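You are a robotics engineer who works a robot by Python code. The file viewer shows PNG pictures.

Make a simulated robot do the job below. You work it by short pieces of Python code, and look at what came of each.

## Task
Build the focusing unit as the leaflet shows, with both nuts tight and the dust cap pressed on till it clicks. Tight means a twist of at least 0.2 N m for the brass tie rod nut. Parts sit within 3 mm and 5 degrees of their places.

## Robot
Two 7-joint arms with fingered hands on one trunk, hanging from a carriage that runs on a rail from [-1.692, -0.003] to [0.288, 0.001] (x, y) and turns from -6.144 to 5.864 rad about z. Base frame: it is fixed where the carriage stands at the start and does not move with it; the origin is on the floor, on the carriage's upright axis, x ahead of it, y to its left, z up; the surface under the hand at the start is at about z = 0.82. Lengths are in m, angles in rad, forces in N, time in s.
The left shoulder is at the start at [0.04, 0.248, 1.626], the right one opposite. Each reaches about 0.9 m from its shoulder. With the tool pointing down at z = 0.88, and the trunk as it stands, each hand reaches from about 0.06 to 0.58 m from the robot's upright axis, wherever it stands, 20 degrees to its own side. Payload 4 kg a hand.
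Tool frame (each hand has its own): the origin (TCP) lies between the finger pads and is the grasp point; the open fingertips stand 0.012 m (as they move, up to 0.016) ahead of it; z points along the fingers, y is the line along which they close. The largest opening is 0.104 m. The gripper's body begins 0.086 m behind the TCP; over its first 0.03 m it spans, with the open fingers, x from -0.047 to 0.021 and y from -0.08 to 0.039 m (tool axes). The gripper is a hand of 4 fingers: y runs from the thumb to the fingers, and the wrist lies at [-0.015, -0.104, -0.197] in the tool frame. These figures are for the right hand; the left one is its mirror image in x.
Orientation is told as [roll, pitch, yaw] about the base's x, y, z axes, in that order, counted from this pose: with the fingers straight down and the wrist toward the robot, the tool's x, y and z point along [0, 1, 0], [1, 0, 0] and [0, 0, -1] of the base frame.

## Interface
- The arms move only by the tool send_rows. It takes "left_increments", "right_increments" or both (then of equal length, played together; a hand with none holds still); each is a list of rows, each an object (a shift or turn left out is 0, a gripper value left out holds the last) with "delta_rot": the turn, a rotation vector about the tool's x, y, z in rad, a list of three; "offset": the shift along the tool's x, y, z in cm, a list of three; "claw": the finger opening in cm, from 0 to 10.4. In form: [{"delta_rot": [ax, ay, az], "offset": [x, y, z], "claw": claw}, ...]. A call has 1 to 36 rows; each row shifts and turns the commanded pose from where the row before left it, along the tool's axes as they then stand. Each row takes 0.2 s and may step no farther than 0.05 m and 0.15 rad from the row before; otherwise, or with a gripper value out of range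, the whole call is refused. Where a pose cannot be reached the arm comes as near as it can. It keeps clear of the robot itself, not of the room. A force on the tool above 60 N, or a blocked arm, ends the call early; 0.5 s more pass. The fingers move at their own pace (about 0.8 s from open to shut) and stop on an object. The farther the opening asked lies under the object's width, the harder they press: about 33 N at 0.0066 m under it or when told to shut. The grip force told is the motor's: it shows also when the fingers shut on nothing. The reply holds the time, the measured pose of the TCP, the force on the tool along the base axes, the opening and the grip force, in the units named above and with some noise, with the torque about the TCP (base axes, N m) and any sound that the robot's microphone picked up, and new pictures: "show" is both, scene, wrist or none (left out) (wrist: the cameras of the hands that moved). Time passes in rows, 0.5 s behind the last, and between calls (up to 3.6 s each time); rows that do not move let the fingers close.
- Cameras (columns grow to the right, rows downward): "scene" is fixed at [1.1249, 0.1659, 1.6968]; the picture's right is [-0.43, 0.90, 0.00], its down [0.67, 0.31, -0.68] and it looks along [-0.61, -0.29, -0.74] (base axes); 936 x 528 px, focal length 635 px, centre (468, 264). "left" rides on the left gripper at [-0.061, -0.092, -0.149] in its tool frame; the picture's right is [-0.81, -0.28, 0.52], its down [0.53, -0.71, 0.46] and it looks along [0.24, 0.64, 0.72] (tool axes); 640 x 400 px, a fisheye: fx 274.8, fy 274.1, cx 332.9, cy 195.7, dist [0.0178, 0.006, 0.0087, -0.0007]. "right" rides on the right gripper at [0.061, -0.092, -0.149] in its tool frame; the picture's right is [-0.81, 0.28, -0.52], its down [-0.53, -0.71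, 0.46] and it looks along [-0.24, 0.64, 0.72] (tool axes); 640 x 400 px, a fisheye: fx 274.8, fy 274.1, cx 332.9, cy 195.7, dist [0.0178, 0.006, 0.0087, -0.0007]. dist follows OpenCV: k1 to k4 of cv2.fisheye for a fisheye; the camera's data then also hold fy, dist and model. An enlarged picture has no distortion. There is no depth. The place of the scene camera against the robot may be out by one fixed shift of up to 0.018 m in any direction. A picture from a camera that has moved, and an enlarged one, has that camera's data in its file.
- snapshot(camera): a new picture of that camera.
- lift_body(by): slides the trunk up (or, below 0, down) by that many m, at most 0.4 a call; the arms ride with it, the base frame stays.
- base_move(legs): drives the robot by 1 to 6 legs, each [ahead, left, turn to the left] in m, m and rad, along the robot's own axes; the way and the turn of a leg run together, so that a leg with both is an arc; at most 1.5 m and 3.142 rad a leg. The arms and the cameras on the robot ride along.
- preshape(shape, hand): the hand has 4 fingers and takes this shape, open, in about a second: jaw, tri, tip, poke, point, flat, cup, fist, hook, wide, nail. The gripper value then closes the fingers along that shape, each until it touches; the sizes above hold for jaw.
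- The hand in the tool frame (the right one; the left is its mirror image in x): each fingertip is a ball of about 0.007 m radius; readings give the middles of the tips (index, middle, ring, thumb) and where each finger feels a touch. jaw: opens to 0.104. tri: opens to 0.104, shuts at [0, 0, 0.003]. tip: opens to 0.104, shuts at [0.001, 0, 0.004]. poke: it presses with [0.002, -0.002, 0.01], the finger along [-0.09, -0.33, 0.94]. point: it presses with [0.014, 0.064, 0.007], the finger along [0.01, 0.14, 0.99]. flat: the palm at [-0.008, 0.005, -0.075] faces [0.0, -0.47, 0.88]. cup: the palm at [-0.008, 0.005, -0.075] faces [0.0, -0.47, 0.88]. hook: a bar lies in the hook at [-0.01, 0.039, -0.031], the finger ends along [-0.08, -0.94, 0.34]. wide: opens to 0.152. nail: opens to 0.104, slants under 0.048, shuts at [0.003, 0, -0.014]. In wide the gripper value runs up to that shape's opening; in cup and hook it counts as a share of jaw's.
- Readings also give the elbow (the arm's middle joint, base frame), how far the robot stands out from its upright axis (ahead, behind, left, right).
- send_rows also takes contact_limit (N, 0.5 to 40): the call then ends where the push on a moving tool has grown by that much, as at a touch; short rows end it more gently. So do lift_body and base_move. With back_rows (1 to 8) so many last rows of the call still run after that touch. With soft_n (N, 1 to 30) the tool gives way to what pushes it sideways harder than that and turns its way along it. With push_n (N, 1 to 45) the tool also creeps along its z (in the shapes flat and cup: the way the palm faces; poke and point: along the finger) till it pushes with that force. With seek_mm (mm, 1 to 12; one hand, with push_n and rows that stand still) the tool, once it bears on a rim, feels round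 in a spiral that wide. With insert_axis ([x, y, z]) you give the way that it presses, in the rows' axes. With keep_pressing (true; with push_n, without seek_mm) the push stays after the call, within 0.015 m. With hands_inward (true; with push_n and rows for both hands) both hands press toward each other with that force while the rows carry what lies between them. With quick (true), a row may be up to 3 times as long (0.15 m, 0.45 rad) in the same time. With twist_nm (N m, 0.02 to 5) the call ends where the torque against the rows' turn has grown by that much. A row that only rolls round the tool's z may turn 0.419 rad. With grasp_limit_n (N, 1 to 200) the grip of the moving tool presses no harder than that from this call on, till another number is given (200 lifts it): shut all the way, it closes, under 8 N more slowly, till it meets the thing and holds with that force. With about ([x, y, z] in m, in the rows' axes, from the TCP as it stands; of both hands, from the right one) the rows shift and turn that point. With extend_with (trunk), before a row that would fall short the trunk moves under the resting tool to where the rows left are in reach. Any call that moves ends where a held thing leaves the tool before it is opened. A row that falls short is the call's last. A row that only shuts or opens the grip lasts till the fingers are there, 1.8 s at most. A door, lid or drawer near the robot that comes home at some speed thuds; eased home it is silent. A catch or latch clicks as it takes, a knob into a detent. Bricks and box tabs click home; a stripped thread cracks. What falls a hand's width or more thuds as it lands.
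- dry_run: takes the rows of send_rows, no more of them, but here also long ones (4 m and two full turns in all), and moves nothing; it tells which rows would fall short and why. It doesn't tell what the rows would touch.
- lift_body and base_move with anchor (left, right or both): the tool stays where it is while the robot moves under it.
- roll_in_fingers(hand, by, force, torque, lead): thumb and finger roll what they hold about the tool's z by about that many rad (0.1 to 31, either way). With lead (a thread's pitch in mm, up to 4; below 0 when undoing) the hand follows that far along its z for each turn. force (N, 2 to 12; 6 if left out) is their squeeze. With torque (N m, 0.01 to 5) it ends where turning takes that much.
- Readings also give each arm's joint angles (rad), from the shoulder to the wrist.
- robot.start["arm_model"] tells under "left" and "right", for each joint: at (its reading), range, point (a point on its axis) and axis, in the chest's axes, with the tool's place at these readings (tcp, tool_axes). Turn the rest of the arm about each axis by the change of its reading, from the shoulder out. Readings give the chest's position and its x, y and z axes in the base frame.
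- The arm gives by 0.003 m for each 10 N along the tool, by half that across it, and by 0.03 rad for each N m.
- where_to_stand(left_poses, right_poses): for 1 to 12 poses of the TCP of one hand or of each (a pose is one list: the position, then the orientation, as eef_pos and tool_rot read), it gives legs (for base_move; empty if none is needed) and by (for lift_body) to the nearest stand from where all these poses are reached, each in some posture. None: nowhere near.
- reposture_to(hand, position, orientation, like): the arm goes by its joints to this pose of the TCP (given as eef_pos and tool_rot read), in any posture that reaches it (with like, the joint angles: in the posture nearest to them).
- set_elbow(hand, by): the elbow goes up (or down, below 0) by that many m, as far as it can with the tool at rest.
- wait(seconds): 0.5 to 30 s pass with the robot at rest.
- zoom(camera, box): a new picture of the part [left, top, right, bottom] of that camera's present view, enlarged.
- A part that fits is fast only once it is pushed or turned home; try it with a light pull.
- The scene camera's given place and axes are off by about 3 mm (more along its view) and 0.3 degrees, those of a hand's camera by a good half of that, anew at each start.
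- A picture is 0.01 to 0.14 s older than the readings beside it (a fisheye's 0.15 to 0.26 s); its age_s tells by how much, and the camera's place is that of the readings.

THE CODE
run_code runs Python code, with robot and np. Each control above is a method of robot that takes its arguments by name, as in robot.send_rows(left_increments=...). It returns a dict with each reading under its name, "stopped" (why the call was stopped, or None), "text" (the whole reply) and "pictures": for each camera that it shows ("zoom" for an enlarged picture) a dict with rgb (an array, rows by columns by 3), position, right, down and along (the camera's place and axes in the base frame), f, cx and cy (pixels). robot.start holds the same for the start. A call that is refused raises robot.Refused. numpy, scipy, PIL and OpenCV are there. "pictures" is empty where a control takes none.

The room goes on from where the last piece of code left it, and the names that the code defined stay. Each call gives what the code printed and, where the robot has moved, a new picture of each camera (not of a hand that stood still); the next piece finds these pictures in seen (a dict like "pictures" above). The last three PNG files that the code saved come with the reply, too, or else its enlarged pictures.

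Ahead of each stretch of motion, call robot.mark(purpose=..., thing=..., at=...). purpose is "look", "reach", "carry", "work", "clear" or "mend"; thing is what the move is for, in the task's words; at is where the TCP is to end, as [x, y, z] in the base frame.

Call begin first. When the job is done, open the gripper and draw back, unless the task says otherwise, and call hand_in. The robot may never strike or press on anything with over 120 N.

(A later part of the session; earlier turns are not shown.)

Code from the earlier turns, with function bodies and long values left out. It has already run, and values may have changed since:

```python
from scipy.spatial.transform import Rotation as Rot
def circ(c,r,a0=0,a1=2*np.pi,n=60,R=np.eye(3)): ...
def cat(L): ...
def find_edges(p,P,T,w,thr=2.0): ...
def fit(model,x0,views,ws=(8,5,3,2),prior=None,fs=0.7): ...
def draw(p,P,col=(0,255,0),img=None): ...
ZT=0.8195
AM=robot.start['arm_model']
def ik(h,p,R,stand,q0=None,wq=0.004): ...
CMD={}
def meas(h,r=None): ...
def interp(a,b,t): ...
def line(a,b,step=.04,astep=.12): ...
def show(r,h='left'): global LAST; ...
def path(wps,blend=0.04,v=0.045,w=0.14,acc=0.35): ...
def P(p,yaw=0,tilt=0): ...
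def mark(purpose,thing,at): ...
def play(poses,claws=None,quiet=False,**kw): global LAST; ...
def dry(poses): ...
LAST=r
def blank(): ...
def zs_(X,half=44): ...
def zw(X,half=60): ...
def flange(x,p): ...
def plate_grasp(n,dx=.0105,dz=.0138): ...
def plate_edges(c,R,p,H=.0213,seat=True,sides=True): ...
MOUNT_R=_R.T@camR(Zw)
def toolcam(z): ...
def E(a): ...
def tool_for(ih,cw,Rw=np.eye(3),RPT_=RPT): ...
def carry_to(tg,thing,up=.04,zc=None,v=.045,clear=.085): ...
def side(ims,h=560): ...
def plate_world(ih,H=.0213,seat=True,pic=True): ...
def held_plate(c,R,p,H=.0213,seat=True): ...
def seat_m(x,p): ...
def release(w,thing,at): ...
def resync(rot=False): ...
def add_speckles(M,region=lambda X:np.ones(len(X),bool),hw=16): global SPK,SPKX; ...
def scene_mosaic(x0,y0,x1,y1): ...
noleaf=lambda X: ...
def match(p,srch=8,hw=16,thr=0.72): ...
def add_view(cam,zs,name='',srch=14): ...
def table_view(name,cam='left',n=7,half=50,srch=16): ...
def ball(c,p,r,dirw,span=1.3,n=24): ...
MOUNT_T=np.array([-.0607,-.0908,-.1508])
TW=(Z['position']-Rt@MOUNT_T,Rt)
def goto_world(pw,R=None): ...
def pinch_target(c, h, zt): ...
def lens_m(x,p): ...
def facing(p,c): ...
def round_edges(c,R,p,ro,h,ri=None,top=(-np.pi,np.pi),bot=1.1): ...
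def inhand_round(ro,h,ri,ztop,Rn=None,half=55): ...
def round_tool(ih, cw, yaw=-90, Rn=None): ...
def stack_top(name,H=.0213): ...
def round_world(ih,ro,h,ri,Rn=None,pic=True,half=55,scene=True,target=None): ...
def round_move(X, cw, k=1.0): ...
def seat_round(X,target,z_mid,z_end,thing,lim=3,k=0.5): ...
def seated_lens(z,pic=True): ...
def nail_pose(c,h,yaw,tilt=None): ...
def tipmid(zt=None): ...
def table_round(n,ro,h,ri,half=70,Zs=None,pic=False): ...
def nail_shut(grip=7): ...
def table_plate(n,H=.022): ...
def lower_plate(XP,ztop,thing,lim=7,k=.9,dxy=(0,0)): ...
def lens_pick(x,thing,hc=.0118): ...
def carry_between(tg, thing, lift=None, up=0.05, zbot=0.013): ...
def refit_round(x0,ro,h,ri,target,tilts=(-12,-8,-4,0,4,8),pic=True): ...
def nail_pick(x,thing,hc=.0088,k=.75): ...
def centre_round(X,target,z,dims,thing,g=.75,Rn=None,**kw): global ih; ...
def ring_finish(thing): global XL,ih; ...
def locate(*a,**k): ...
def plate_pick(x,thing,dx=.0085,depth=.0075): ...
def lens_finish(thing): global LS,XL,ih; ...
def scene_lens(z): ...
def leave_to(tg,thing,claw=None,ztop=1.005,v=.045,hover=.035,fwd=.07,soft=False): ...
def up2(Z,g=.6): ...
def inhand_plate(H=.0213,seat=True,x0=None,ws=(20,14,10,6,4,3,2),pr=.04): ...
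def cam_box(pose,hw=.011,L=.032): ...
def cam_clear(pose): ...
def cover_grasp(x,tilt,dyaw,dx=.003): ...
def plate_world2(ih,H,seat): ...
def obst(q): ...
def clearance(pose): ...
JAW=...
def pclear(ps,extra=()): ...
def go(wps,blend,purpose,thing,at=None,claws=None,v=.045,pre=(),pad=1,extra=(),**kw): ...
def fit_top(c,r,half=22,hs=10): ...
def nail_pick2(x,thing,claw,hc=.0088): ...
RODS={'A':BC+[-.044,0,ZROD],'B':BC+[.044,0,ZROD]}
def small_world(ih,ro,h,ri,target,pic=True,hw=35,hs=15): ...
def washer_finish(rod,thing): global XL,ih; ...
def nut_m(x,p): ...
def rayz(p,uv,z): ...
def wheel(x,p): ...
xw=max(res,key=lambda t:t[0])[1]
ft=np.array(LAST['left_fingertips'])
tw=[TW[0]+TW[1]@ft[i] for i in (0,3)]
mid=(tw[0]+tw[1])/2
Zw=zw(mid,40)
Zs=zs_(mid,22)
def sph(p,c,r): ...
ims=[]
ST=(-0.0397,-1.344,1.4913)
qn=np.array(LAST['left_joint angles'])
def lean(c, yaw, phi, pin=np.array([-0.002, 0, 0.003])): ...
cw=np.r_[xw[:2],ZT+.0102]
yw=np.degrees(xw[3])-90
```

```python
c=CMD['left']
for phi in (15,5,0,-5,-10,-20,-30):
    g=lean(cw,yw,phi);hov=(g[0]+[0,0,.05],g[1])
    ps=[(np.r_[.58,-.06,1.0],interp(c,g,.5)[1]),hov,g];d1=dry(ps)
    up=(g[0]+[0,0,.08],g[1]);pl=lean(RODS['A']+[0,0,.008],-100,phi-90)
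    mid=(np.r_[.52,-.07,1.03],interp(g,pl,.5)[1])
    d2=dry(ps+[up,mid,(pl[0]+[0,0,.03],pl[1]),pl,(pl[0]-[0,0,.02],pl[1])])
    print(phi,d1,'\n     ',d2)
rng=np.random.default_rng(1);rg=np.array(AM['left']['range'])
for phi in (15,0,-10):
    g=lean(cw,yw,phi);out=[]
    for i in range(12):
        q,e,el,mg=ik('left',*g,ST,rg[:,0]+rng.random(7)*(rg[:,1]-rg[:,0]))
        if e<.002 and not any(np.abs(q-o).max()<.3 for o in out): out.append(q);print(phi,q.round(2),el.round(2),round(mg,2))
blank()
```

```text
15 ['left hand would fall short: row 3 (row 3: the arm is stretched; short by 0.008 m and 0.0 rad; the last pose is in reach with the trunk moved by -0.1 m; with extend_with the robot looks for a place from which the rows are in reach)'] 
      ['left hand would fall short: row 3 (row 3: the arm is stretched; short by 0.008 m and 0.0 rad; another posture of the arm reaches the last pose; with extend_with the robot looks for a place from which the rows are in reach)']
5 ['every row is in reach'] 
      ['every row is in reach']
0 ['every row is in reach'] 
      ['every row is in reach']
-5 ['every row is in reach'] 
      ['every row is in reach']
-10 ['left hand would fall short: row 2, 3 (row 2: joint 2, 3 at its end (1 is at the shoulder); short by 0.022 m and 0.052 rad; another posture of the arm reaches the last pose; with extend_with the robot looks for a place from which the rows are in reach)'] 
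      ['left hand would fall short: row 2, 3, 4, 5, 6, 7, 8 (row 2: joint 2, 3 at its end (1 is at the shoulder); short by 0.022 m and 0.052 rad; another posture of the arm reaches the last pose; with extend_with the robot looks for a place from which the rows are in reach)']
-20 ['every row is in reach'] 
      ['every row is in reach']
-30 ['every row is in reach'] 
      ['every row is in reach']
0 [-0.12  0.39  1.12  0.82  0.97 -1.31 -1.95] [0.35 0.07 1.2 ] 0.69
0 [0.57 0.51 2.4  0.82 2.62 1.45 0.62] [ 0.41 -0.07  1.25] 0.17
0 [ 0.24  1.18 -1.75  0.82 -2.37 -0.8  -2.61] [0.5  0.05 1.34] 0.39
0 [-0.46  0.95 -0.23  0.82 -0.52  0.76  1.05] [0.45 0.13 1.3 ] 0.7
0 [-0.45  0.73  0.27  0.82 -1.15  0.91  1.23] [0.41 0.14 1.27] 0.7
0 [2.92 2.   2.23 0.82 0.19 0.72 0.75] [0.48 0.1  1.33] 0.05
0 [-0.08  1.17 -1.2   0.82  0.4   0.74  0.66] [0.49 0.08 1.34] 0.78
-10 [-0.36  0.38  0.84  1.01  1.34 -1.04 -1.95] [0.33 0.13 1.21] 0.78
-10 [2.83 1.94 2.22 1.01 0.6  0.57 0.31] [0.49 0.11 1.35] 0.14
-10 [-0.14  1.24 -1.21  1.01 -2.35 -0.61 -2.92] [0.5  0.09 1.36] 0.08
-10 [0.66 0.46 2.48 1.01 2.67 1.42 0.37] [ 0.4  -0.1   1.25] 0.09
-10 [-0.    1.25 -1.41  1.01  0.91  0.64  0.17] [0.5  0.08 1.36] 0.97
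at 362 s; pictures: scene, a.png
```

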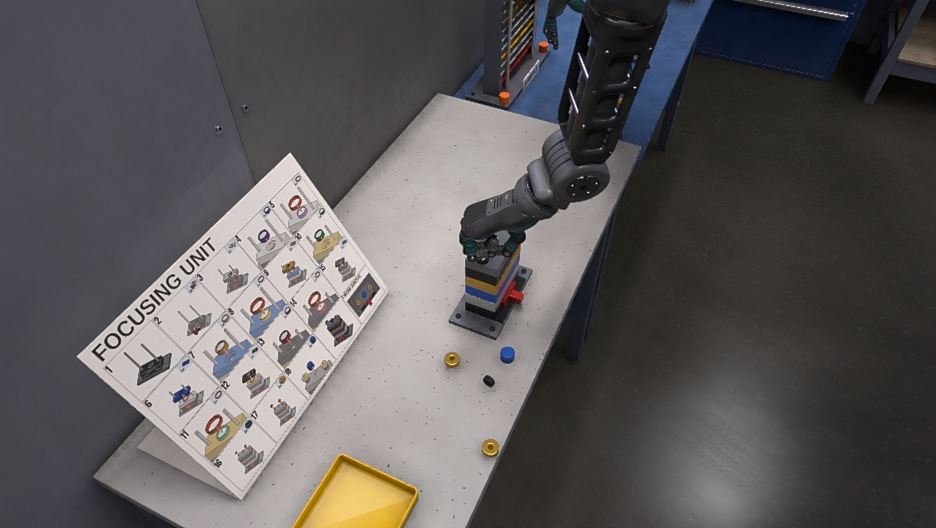

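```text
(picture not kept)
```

```python
PIN=np.array([-.0005,0,.0035])
g=lean(cw+[0,0,.0002],yw,0,PIN);hov=(g[0]+[0,0,.024],g[1]);c=CMD['left']
wps=[c,(np.r_[.585,-.06,.985],interp(c,g,.55)[1]),(hov[0]+[0,0,.04],hov[1]),hov]
ps=path(wps,blend=[.04,.03],v=.04);print(dry(ps+[g]));print(pclear(ps,JAW))
if dry(ps+[g])==['every row is in reach']:
    mark('mend','washer',g[0])
    show(robot.preshape(shape='tip',hand='left'))
    r=go(wps,[.04,.03],'mend','washer',at=g[0],claws=3.2,v=.04,pad=2,extra=JAW)
    print(r['left_fingertips']);locate()
    Zw=zw(cw,45);Zs=zs_(cw,30)
    for Z in (Zw,Zs): Z['rgb']=up2(Z,.55)
    side([draw(Zw,wheel(xw,Zw)[0]),draw(Zs,wheel(xw,Zs)[0])])
```

```text
['every row is in reach']
[[ 37  46  61  73  77  80  81  81]
 [207 211 215 212 200 189 180 175]]
t 362.6 stop: None | pos [0.5217, -0.0862, 1.005] rot [0.001, -0.001, -1.241] F [-0.8, 0.8, 0.2] T [0.01, -0.02, 0.01] w 0.0957 g 0.0
10 ['every row is in reach']
 clear [37 46 61 73 77 80 81 81 81 81] 175
t 369.9 stop: None | pos [0.6182, -0.0403, 0.8572] rot [0.001, 0.006, -1.805] F [0.6, -0.4, 0.3] T [0.01, -0.02, -0.02] w 0.0298 g 0.1
   meas-cmd mm [-0.2  2.   1.4] mrad [ 6. -2. -7.] q [ 0.68  1.23 -2.39  0.99  1.09  0.85  0.38]
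    ["left joints allow a turn about the tool's z of: [4.189, -1.396]"]
[[-0.0003, 0.0239, 0.0052], [0.0091, -0.0035, -0.0466], [0.0247, -0.0062, -0.0548], [-0.0003, -0.0238, 0.0032]]
  loc n 79 sd 0.06 res 0.27 | tcp world-read [ 1.3 -2.5 -2.1] world-cmd [ 1.1 -0.5 -0.7] rot-cmd mrad [ 2. -2. -4.]
at 370 s; pictures: scene, left, a.png
```

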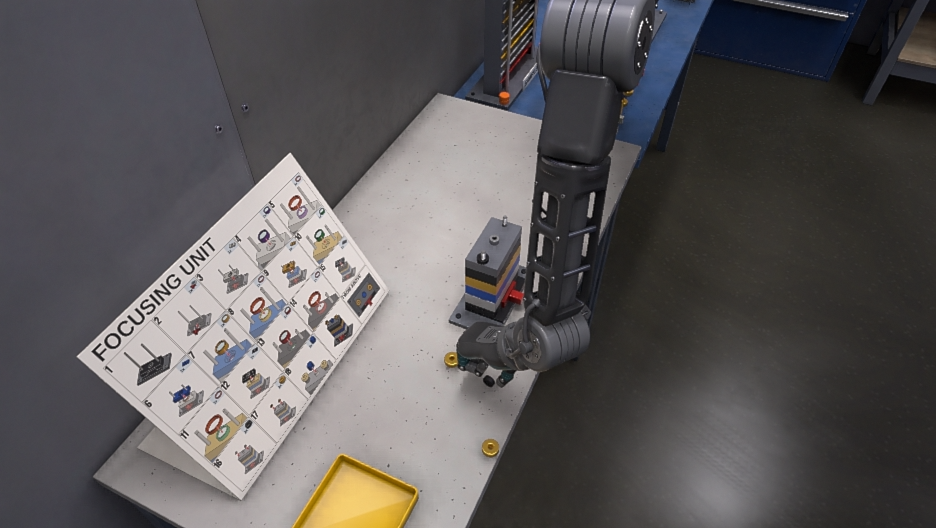

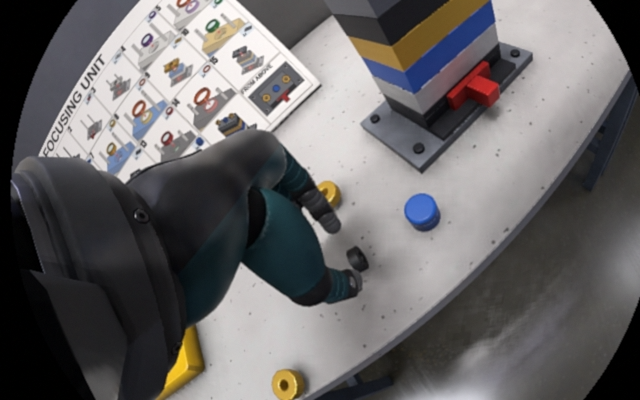

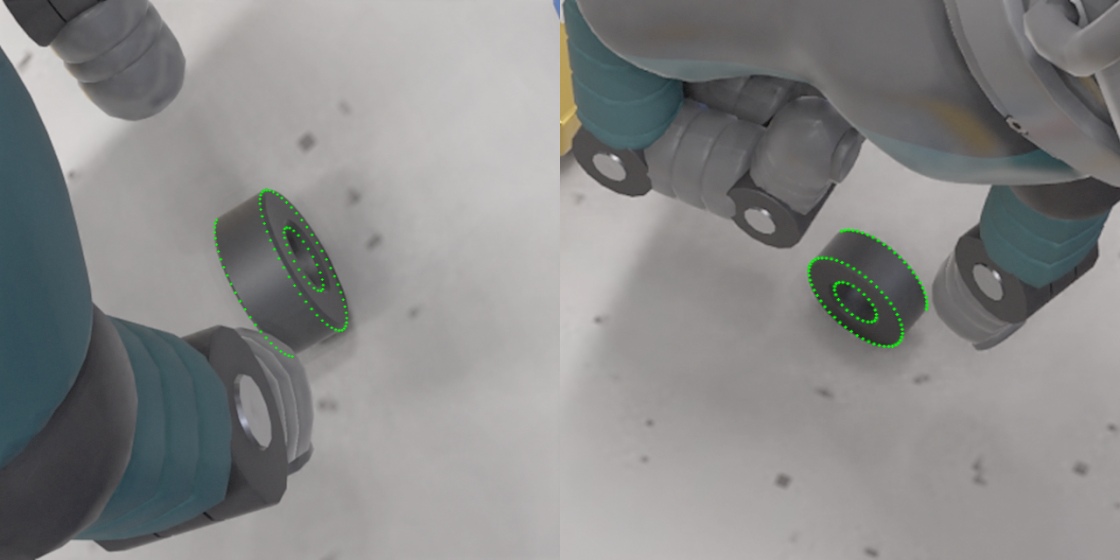

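```python
qn=np.array(LAST['left_joint angles']);c=CMD['left']
for yaw,phi in [(-10,90),(10,90),(30,90),(50,90),(70,90),(-100,-90),(-70,-90),(-130,-90),(-160,-90)]:
    pl=lean(RODS['A']+[0,0,.008],yaw,phi,PIN);up=(g[0]+[0,0,.07],g[1]);mid=(np.r_[.52,-.05,1.03],interp(g,pl,.5)[1])
    ps=path([g,up,mid,(pl[0]+[0,0,.03],pl[1]),pl],blend=[.03,.04,.014],v=.04)
    q=qn.copy();Q=[]
    for p_ in ps: q,e,el,mg=ik('left',*p_,ST,q);Q.append(np.r_[q,e*1000,mg])
    Q=np.array(Q)
    print(yaw,phi,len(ps),'end',Q[-1,:7].round(2),'min|q6|',np.abs(Q[:,5]).min().round(2),'err',Q[:,7].max().round(1),'mg',Q[:,8].min().round(2),el.round(2),dry([g]+ps))
blank()
```

```text
-10 90 20 end [-0.58  0.94 -0.89  1.47  1.45  1.52  1.16] min|q6| 0.7 err 0.0 mg 0.42 [0.43 0.17 1.31] ['every row is in reach']
10 90 21 end [-0.74  0.68 -0.56  1.55  1.48  1.48  0.98] min|q6| 0.69 err 0.0 mg 0.35 [0.36 0.21 1.28] ['every row is in reach']
30 90 23 end [-0.78  0.27 -0.25  1.58  1.38  1.38  0.83] min|q6| 0.7 err 0.0 mg 0.28 [0.24 0.23 1.25] ['every row is in reach']
50 90 24 end [-0.66  0.06 -0.17  1.55  1.45  1.52  0.69] min|q6| 0.69 err 0.1 mg 0.21 [0.18 0.19 1.22] ['every row is in reach']
70 90 26 end [-0.5  -0.1  -0.07  1.46  1.52  1.71  0.6 ] min|q6| 0.69 err 0.1 mg 0.18 [0.15 0.13 1.19] ['every row is in reach']
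-100 -90 16 end [-0.71  0.67 -0.62  1.71  1.46  1.44 -2.34] min|q6| 0.58 err 0.1 mg 0.36 [0.36 0.21 1.27] ['every row is in reach']
-70 -90 16 end [-0.67  0.12 -0.24  1.67  1.38  1.38 -2.55] min|q6| 0.51 err 0.1 mg 0.27 [0.2  0.2  1.22] ['every row is in reach']
-130 -90 16 end [-0.51  1.05 -1.06  1.64  1.33  1.49 -2.08] min|q6| 0.65 err 0.0 mg 0.46 [0.46 0.15 1.32] ['every row is in reach']
-160 -90 17 end [-0.37  1.19 -1.2   1.45  0.92  1.45 -1.77] min|q6| 0.68 err 0.0 mg 0.54 [0.49 0.12 1.35] ['every row is in reach']
at 370 s; pictures: scene, a.png
```

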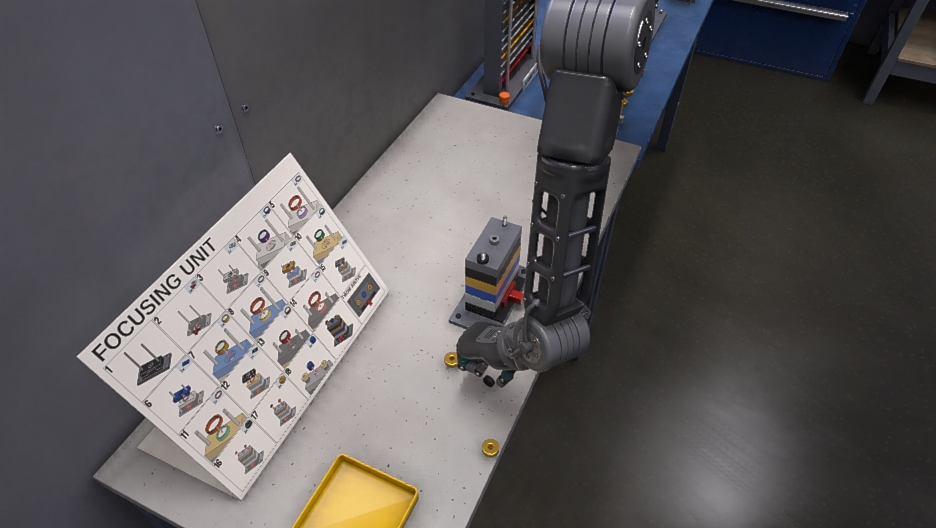

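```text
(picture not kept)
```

```python
ft=np.array(LAST['left_fingertips']);tw=[TW[0]+TW[1]@ft[i] for i in (0,3)]
Zw=zw((tw[0]+tw[1])/2,55);Zs=zs_((tw[0]+tw[1])/2,26);ims=[]
for Z in (Zw,Zs):
    Z['rgb']=up2(Z,.55);im=draw(Z,sph(Z,tw[0],.007));im=draw(Z,sph(Z,tw[1],.007),(255,0,0),im);ims.append(im)
side(ims,700)
Zw2=zw(cw,30);Zs2=zs_(cw,20)
for Z in (Zw2,Zs2): Z['rgb']=up2(Z,.55)
x,e,f=fit(wheel,xw,[Zw2,Zs2],ws=(6,4,3,2),prior=[.003]*3+[.3]);print(x[:3].round(4),np.degrees(x[3]),e,f);xw2=x
```

```text
[ 0.6178 -0.0423  0.8273] -12.351470607684547 0.11968866217474307 0.9466666666666667
at 370 s; pictures: a.png
```

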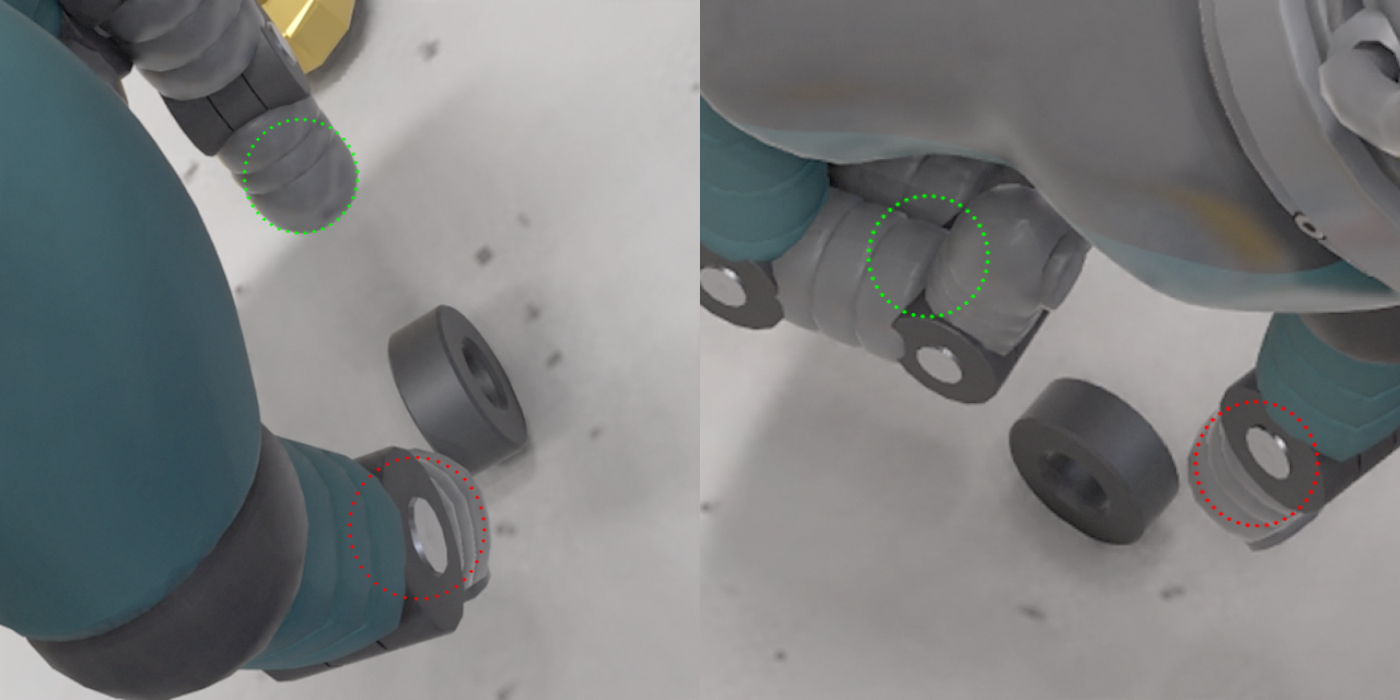

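```python
def pinch_mid():
    t=(np.array(LAST['left_fingertips'][0])+LAST['left_fingertips'][3])/2
    return TW[0]+TW[1]@np.r_[-.0003,0,t[2]]
cw=np.r_[xw2[:2],.8278];PIN=np.array([-.0003,0,.0042])
G=lean(cw,-102.6,0,PIN);c=CMD['left']
mark('mend','washer',G[0]);ps=path([c,G],v=.012)+[G];r=play(ps,claws=[3.0]*len(ps));locate()
e=cw-pinch_mid();print('off tool mm',(TW[1].T@e*1000).round(1),r['left_fingertips'])
et=TW[1].T@e
if abs(et[0])<.0009 and abs(et[1])<.0015 and abs(et[2])<.0012:
    r=play([CMD['left']],claws=[0],grasp_limit_n=5);print(r['left_fingertips'],r.get('left_touch'));locate()
Zw=zw(cw,45);Zs=zs_(cw,24)
for Z in (Zw,Zs): Z['rgb']=up2(Z,.55)
side([draw(Zw,wheel(xw2,Zw)[0]),draw(Zs,wheel(xw2,Zs)[0])])
```

```text
t 371.1 stop: None | pos [0.6157, -0.0408, 0.8348] rot [-0.003, 0.002, -1.795] F [-0.6, 0.3, -0.4] T [0.0, 0.0, 0.01] w 0.0284 g 0.1
   meas-cmd mm [-2.4  1.6  2.8] mrad [ 3.  2. -4.] q [ 0.51  1.16 -2.24  0.87  1.07  0.87  0.43]
    ["left joints allow a turn about the tool's z of: [0.698, -1.396]"]
  loc n 67 sd 0.07 res 0.23 | tcp world-read [ 1.3 -1.  -0.5] world-cmd [-1.1  0.6  2.3] rot-cmd mrad [ 1.  6. -3.]
off tool mm [1.2 0.3 2.5] [[-0.0014, 0.0217, 0.0056], [0.0091, -0.0035, -0.0466], [0.0247, -0.0062, -0.0548], [0.0002, -0.023, 0.0023]]
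at 371 s; pictures: scene, left, a.png
```

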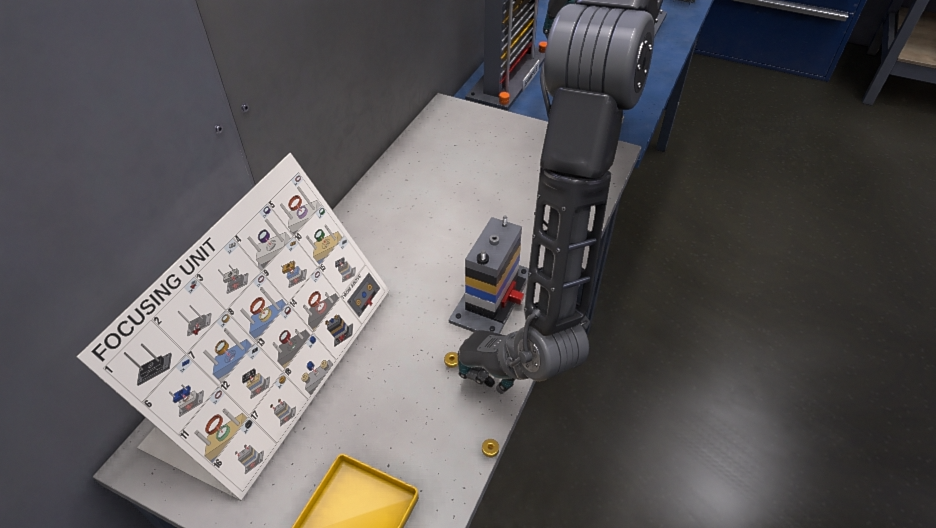

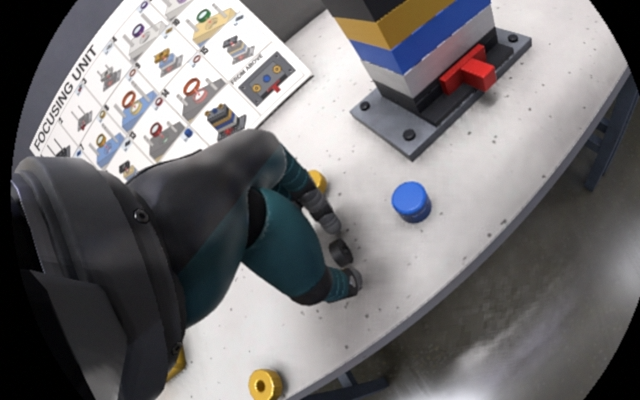

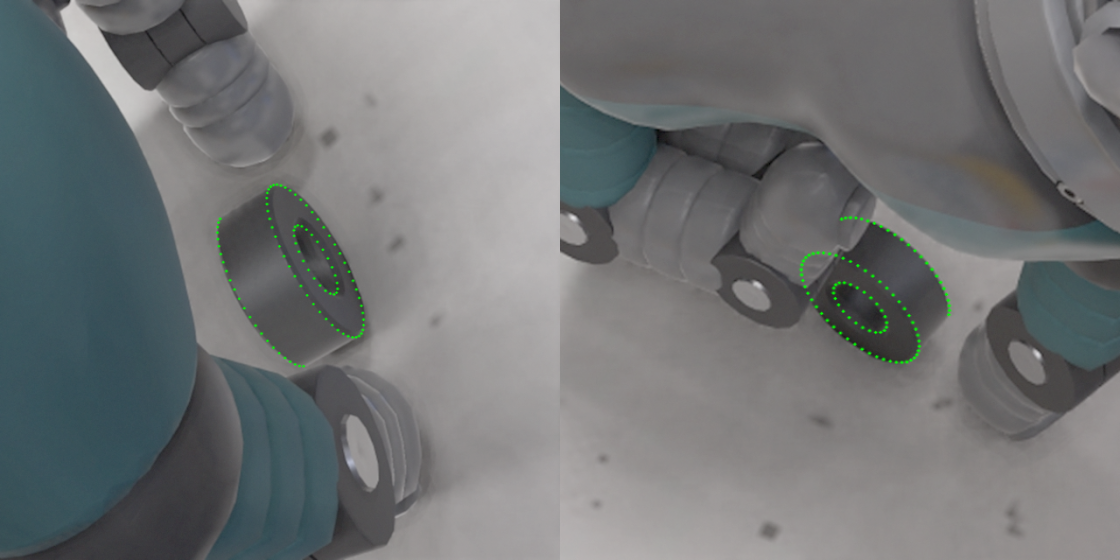

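```python
locate();e=cw-pinch_mid();et=TW[1].T@e;print('off tool mm',(et*1000).round(1))
c=CMD['left']
if np.abs(et).max()>.0008:
    a=(c[0]+.85*e,c[1]);play([a,a,a]);locate();e=cw-pinch_mid();et=TW[1].T@e;print('off tool mm',(et*1000).round(1),LAST['left_fingertips'])
if abs(et[0])<.001 and abs(et[1])<.0015 and abs(et[2])<.0012:
    r=play([CMD['left']],claws=[0],grasp_limit_n=5);print(r['left_fingertips'],r.get('left_touch'));locate()
Zw=zw(cw,45);Zs=zs_(cw,24)
for Z in (Zw,Zs): Z['rgb']=up2(Z,.55)
side([draw(Zw,wheel(xw2,Zw)[0]),draw(Zs,wheel(xw2,Zs)[0])])
```

```text
loc n 67 sd 0.07 res 0.24 | tcp world-read [ 1.4 -1.  -0.5] world-cmd [ 0. -0.  0.] rot-cmd mrad [ 0.  0. -0.]
off tool mm [1.2 0.3 2.5]
t 371.7 stop: None | pos [0.616, -0.0421, 0.8335] rot [-0.003, 0.002, -1.795] F [1.1, 0.5, 0.9] T [-0.05, 0.01, 0.0] w 0.0284 g 0.0
   meas-cmd mm [-2.   0.2  1.4] mrad [ 1. -3. -1.] q [ 0.5   1.15 -2.23  0.85  1.08  0.87  0.43]
    ["left joints allow a turn about the tool's z of: [0.698, -1.396]"]
  loc n 106 sd 0.04 res 0.19 | tcp world-read [ 2.3 -0.5 -2.3] world-cmd [ 0.3 -0.3 -1. ] rot-cmd mrad [-1. -1. -0.]
off tool mm [-0.2 -0.2 -0.6] [[-0.0014, 0.0217, 0.0056], [0.0091, -0.0035, -0.0466], [0.0247, -0.0062, -0.0548], [0.0002, -0.023, 0.0023]]
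t 373.0 stop: None | pos [0.6161, -0.0422, 0.8336] rot [-0.003, 0.002, -1.795] F [0.2, -0.1, 0.4] T [-0.03, 0.01, 0.01] w 0.0146 g 5.3
   meas-cmd mm [-2.2  0.4  2.4] mrad [ 2. -2. -1.] q [ 0.5   1.16 -2.23  0.86  1.08  0.87  0.43]
    ["left joints allow a turn about the tool's z of: [0.698, -1.396]"]
[[-0.0013, 0.0133, 0.0044], [0.0079, -0.0029, -0.0512], [0.0254, -0.0072, -0.06], [-0.0001, -0.0165, 0.0031]] [[-0.0012, 0.0083, 0.0037], None, None, [0.0007, -0.01, 0.003]]
  loc n 107 sd 0.04 res 0.23 | tcp world-read [ 2.6 -0.2 -2.1] world-cmd [0.4 0.2 0.4] rot-cmd mrad [ 0. -1.  1.]
at 373 s; pictures: scene, left, a.png
```

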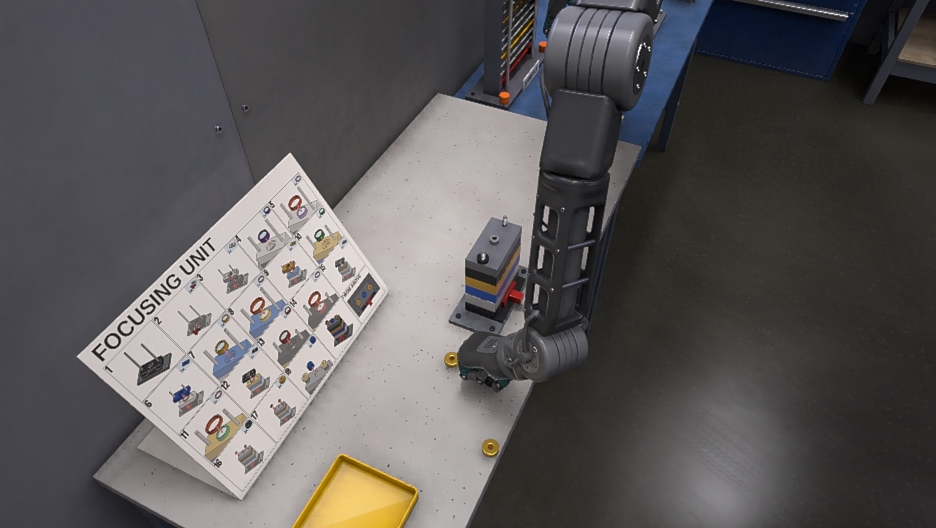

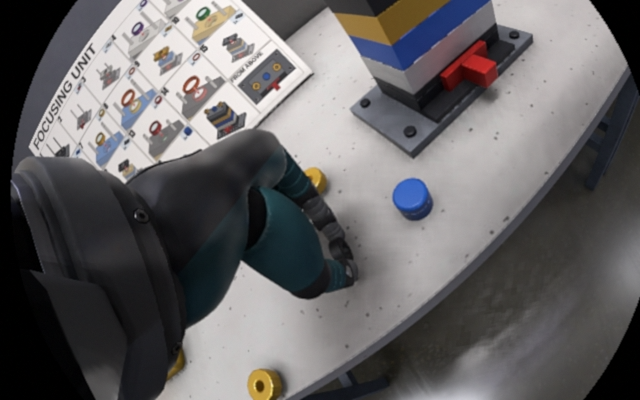

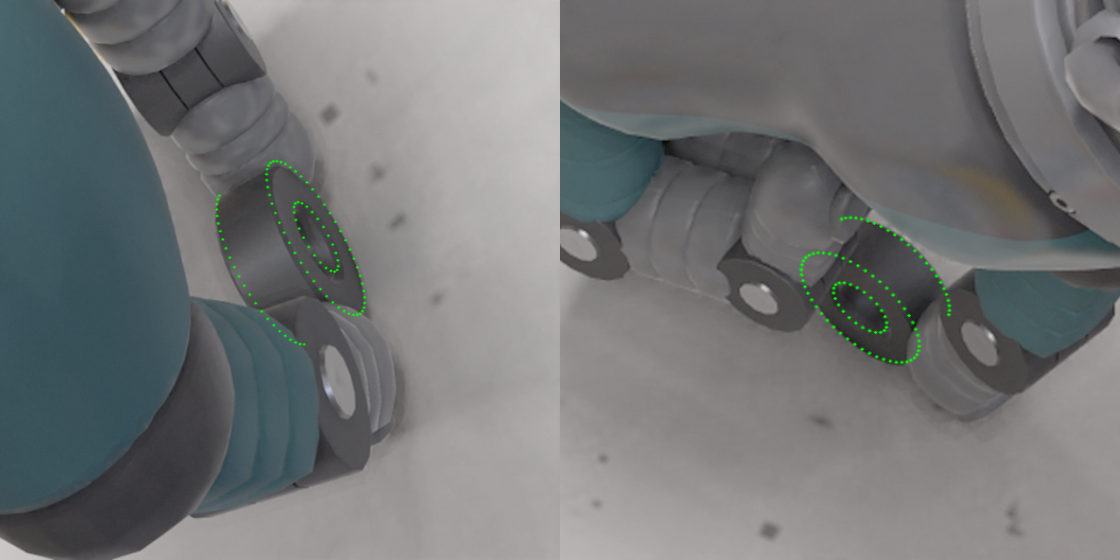

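```python
def wheel_now(x0,half=26,hs=18):
    Zw=zw(x0[:3],half);Zs=zs_(x0[:3],hs)
    for Z in (Zw,Zs): Z['rgb']=up2(Z,.55)
    x,e,f=fit(wheel,x0,[Zw,Zs],ws=(10,6,4,3,2),prior=[.002]*3+[.1])
    ax=np.array([np.cos(x[3]),np.sin(x[3]),0])
    print('in hand',(TW[1].T@(x[:3]-TW[0])*1000).round(2),'axis',(TW[1].T@ax).round(3),round(e,2),round(f,2))
    side([draw(Zw,wheel(x,Zw)[0]),draw(Zs,wheel(x,Zs)[0])]);return x
x1=wheel_now(xw2);ihw=TW[1].T@(x1[:3]-TW[0])
c=CMD['left'];mark('mend','washer',lean(RODS['A']+[0,0,.0075],-100,-90,ihw)[0])
r=play([(c[0]+[0,0,z],c[1]) for z in (.005,.013,.02)]+[(c[0]+[0,0,.02],c[1])]);print(r['left_fingertips'],r.get('left_touch'));locate()
x2=wheel_now(np.r_[TW[0]+TW[1]@ihw,x1[3]])
```

```text
in hand [-0.83 -0.1   4.14] axis [ 1.     0.002 -0.004] 0.38 0.88
t 374.2 stop: None | pos [0.6172, -0.0415, 0.853] rot [-0.003, 0.002, -1.795] F [0.8, 1.1, -0.3] T [-0.02, 0.02, 0.01] w 0.0137 g 5.1
   meas-cmd mm [-1.5  0.9  1.5] mrad [ 2. -2. -1.] q [ 0.51  1.26 -2.13  0.97  0.97  0.82  0.43]
    ["left joints allow a turn about the tool's z of: [4.189, -1.396]"]
[[-0.0013, 0.0133, 0.0044], [0.008, -0.0024, -0.0572], [0.0255, -0.0046, -0.064], [-0.0001, -0.0165, 0.0031]] [[-0.0013, 0.0081, 0.0042], None, None, [-0.0001, -0.0113, 0.0029]]
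  loc n 87 sd 0.04 res 0.17 | tcp world-read [ 1.7 -1.1 -2.2] world-cmd [ 0.2 -0.2 -0.7] rot-cmd mrad [ 0. -1.  0.]
in hand [-0.85 -0.51  3.89] axis [ 1.     0.015 -0.003] 0.28 0.89
at 374 s; pictures: scene, left, a.png
```

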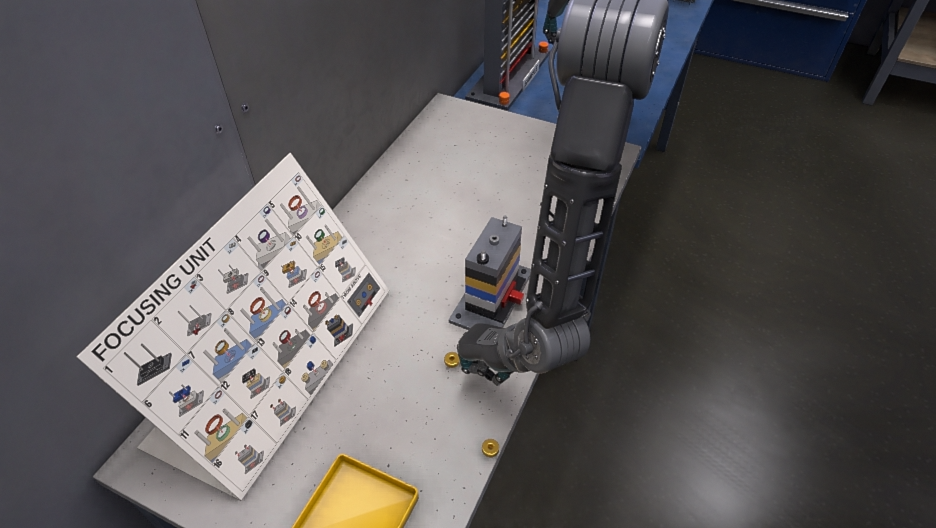

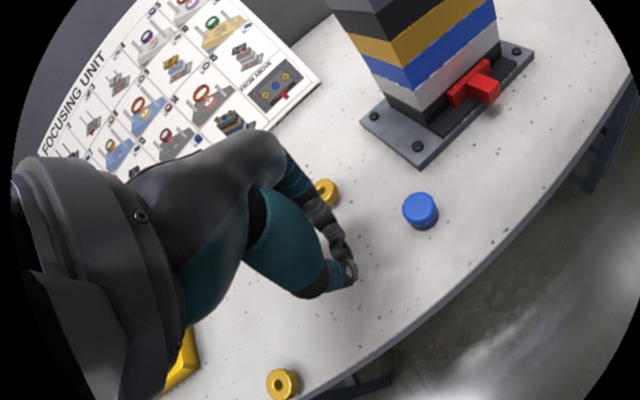

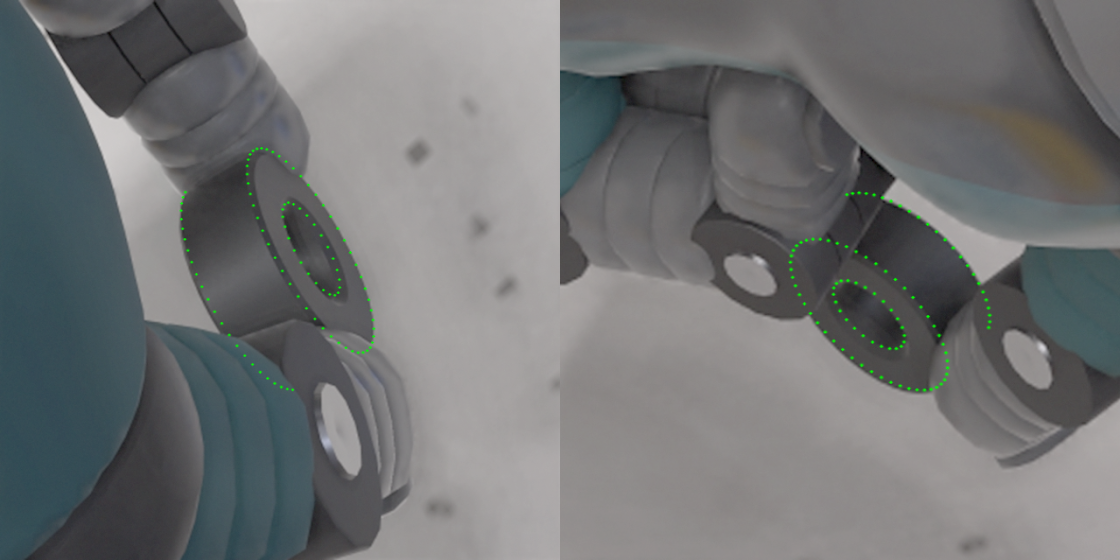

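```python
ihw=TW[1].T@(x2[:3]-TW[0]);c=CMD['left']
pl=lean(RODS['A']+[0,0,.0105],-102,-90,ihw)
wps=[c,(c[0]+[-.005,-.005,.07],interp(c,pl,.05)[1]),(np.r_[.535,-.075,1.015],interp(c,pl,.5)[1]),(pl[0]+[0,0,.024],pl[1]),pl]
ps=path(wps,blend=[.04,.04,.014],v=.035);print(np.array([p[0] for p in ps]).round(3))
TIPS=[([0,.015,.004],.008),([0,-.016,.003],.009),([0,0,.004],.011)]
cl=pclear(ps,TIPS);print(cl,dry(ps))
if cl[0][:-3].min()>8:
    r=go(wps,[.04,.04,.014],'mend','washer',v=.035,pad=3,extra=TIPS);print(r['left_fingertips'],r.get('left_touch'));locate()
```

```text
[[ 0.618 -0.043  0.862]
 [ 0.616 -0.045  0.885]
 [ 0.609 -0.049  0.917]
 [ 0.594 -0.054  0.944]
 [ 0.579 -0.06   0.963]
 [ 0.563 -0.065  0.981]
 [ 0.547 -0.071  0.998]
 [ 0.528 -0.076  1.009]
 [ 0.507 -0.082  1.014]
 [ 0.484 -0.089  1.015]
 [ 0.46  -0.095  1.014]
 [ 0.437 -0.101  1.014]
 [ 0.414 -0.107  1.014]
 [ 0.402 -0.11   1.001]
 [ 0.402 -0.11   0.99 ]]
[[ 80  77  70  55  39  23  19  24  16  14  25  27  12  -4 -14]
 [193 201 213 221 224 228 230 230 230 230 232 236 242 241 236]] ['every row is in reach']
18 ['every row is in reach']
 clear [ 80  77  70  55  39  23  19  24  16  14  25  27  12  -4 -14 -14 -14 -14] 193
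t 377.8 stop: None | pos [0.3984, -0.1094, 0.9931] rot [1.572, 0.004, -1.777] F [-0.1, 0.4, -1.0] T [0.01, -0.02, 0.01] w 0.0137 g 5.2
   meas-cmd mm [-3.7  0.7  3. ] mrad [ 4. -2.  3.] q [ 0.09  0.95 -1.72  1.74  1.98  1.99 -2.26]
    ["left joints allow a turn about the tool's z of: [0.873, -5.585]"]
[[-0.0013, 0.0133, 0.0044], [0.008, -0.0024, -0.0572], [0.0255, -0.0046, -0.064], [-0.0001, -0.0165, 0.0031]] [[-0.0015, 0.0073, 0.0041], None, None, [0.0002, -0.0099, 0.0032]]
  loc n 6 sd 0.72 res 0.26 | tcp world-read [ 1.4  0.7 -1.3] world-cmd [-2.2  1.4  1.8] rot-cmd mrad [-4.  2. -3.]
at 378 s; pictures: scene, left, a.png
```

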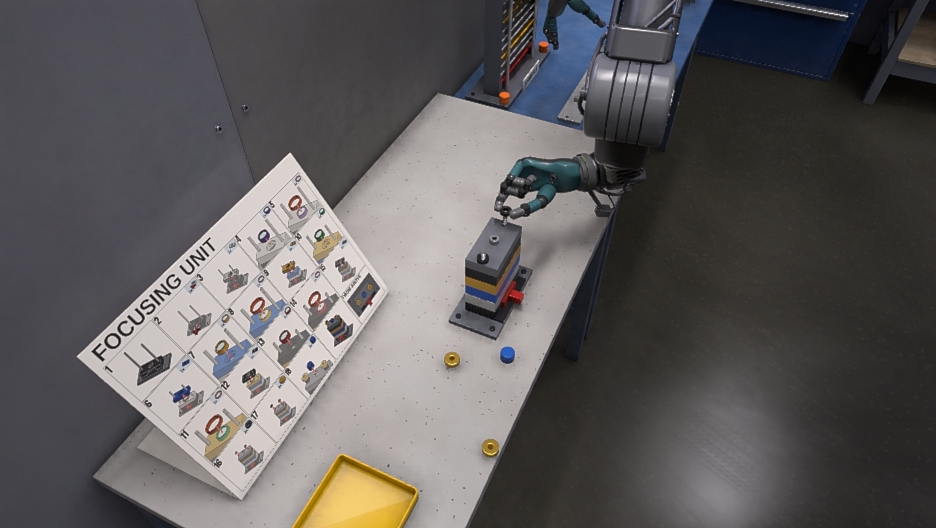

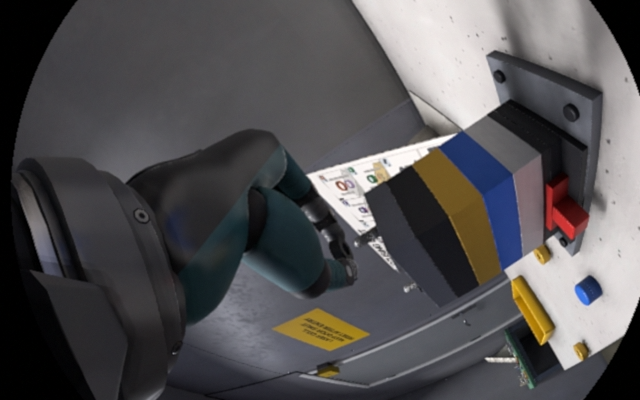

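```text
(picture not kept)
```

```python
def flat_m(x,p,ro=.00995,h=.007,ri=.0045):
    R=E([x[3],x[4],0]);a=facing(p,x);c=np.array(x[:3]);n=R[:,2]
    s=1 if p['position'][2]>c[2] else -1
    return cat([circ(c+s*n*h/2,ro,n=48,R=R),circ(c+s*n*h/2,ri,n=28,R=R),circ(c-s*n*h/2,ro,a-1.3,a+1.3,24,R)])
def rod_m(x,p):
    a=facing(p,x);out=[];u=np.array([-np.sin(a),np.cos(a),0])
    for s in (1,-1):
        z=np.linspace(-.016,-.002,14);out.append((np.array(x[:3])+s*.004*u+z[:,None]*[0,0,1.],np.tile([0,0,1.],(14,1))))
    out.append(circ(x[:3],.003,n=16) if p['position'][2]>x[2] else circ(x[:3],.003,a-1.5,a+1.5,10))
    return cat(out)
c0=TW[0]+TW[1]@ihw;print((c0-RODS['A'])*1000)
mid=(c0+RODS['A']-[0,0,.008])/2
Zw=zw(mid,34);Zs=zs_(mid,18)
for Z in (Zw,Zs): Z['rgb']=up2(Z,.6)
side([draw(Z,rod_m(RODS['A'],Z)[0],(255,0,0),draw(Z,flat_m(np.r_[c0,0,0],Z)[0])) for Z in (Zw,Zs)],700)
```

```text
[-2.2523  1.3733 12.2856]
at 378 s; pictures: a.png
```

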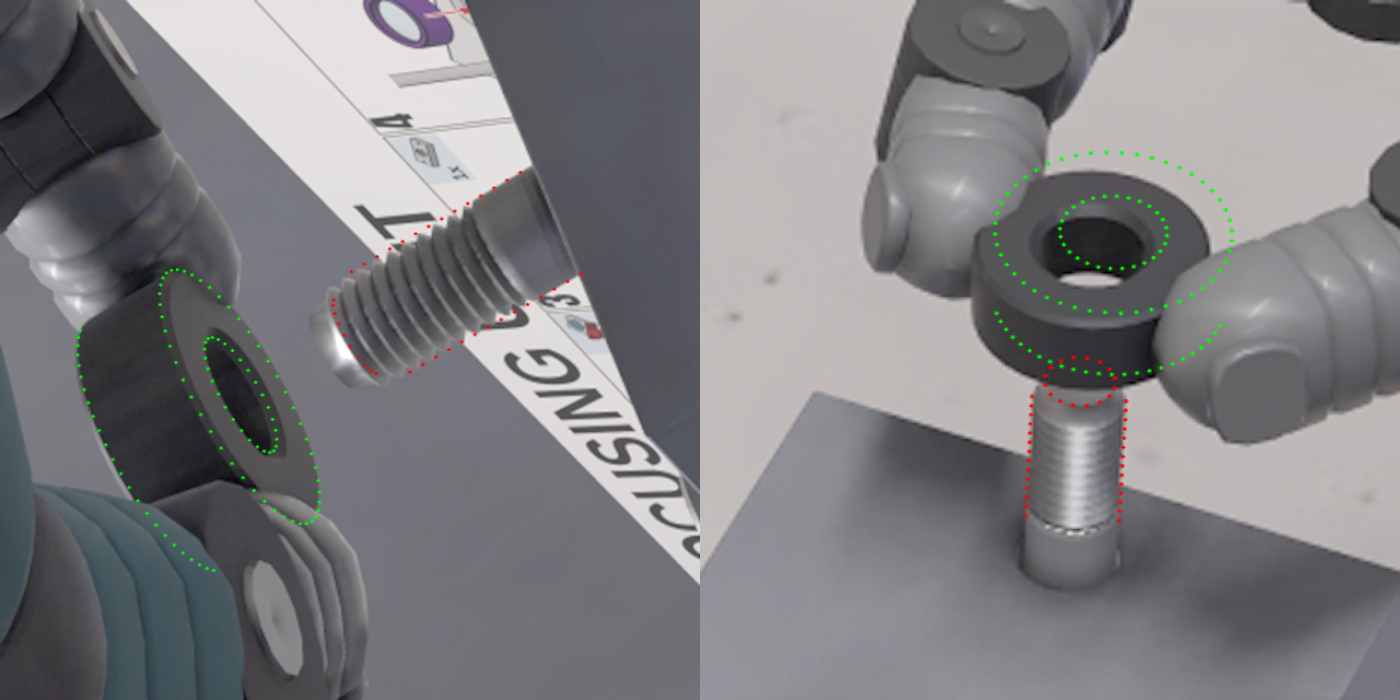

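```python
def washer_rod(rod=RODS['A'],d0=np.zeros(3),pic=True):
    c0=TW[0]+TW[1]@ihw;mid=(c0+rod-[0,0,.008])/2
    Zw=zw(mid,34);Zs=zs_(mid,18)
    for Z in (Zw,Zs): Z['rgb']=up2(Z,.6)
    # x: shift of the hand (3), slip in the hand (3), tilt (2)
    def m(x,p):
        if p['cam']=='left': return cat([flat_m(np.r_[c0+x[3:6],x[6:8]],p),rod_m(rod-x[:3],p)])
        return flat_m(np.r_[c0+x[:3]+x[3:6],x[6:8]],p)
    best=None;rng=np.random.default_rng(0)
    for i in range(10):
        x0=np.r_[d0+(rng.normal(size=3)*.001 if i else 0),np.zeros(5)]
        x,e,f=fit(m,x0,[Zw,Zs],ws=(14,10,6,4,3,2),prior=[.003]*3+[.0002]*3+[.03]*2)
        n=sum(find_edges(p,*m(x,p),1.5,1.5)[2].sum() for p in (Zw,Zs))
        if best is None or n>best[0]: best=(n,x,e,f)
    n,x,e,f=best;c=c0+x[:3]+x[3:6]
    print('  hand shift',(x[:3]*1000).round(2),'slip',(x[3:6]*1000).round(2),'tilt',np.degrees(x[6:]).round(1),'washer-rod',((c-rod)*1000).round(2),n,round(e,2),round(f,2))
    if pic: side([draw(Z,m(x,Z)[0]) for Z in (Zw,Zs)],640)
    return c,x
cW,xx=washer_rod(d0=np.array([.001,-.001,-.001]))
```

```text
hand shift [ 1.71 -0.97 -0.92] slip [-0.05 -0.07  0.  ] tilt [1.6 0. ] washer-rod [-0.6   0.34 11.36] 75 0.24 0.92
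at 378 s; pictures: a.png
```

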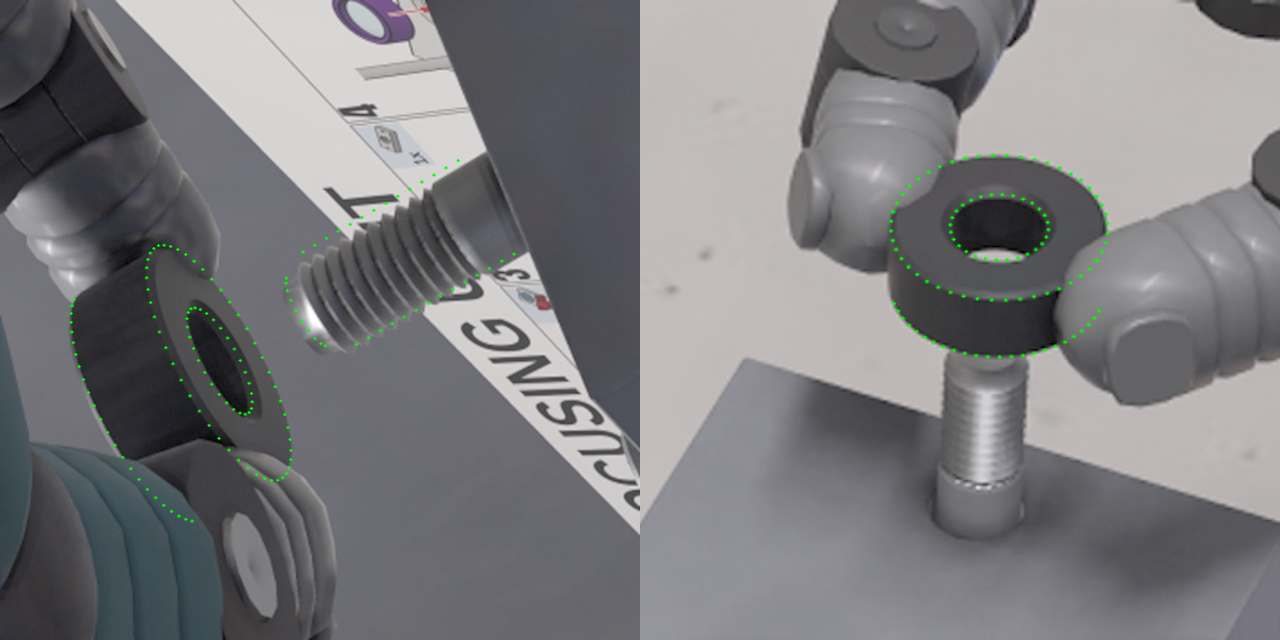

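```python
c=CMD['left'];a=(c[0]+[.0006,-.0001,-.004],c[1]);b=(a[0]+[0,0,.9668-(cW[2]-.004)],c[1])
ps=[a,a]+line(a,b,step=.003)+[b];print(dry(ps))
if dry(ps)==['every row is in reach']:
    mark('carry','washer',b[0]);m0=meas('left')[0];r=play(ps,contact_limit=2.5);print(r.get('left_touch'),(meas('left')[0]-m0)*1000)
    Zs=zs_(RODS['A']-[0,0,.008],22);Zs['rgb']=up2(Zs,.6);side([Zs['rgb']],640)
```

```text
['every row is in reach']
t 380.0 stop: None | pos [0.3997, -0.1084, 0.9682] rot [1.572, 0.004, -1.777] F [-0.1, 0.3, -0.1] T [-0.02, -0.01, 0.0] w 0.0134 g 5.0
   meas-cmd mm [-0.7  0.4 -0.4] mrad [ 8. -4.  6.] q [-0.13  0.89 -1.42  1.63  1.86  1.85 -2.26]
    ["left joints allow a turn about the tool's z of: [0.873, -2.967]"]
[[-0.0005, 0.0078, 0.0037], None, None, [-0.0012, -0.0112, 0.0034]] [  1.3   1.  -24.9]
at 380 s; pictures: scene, left, a.png
```

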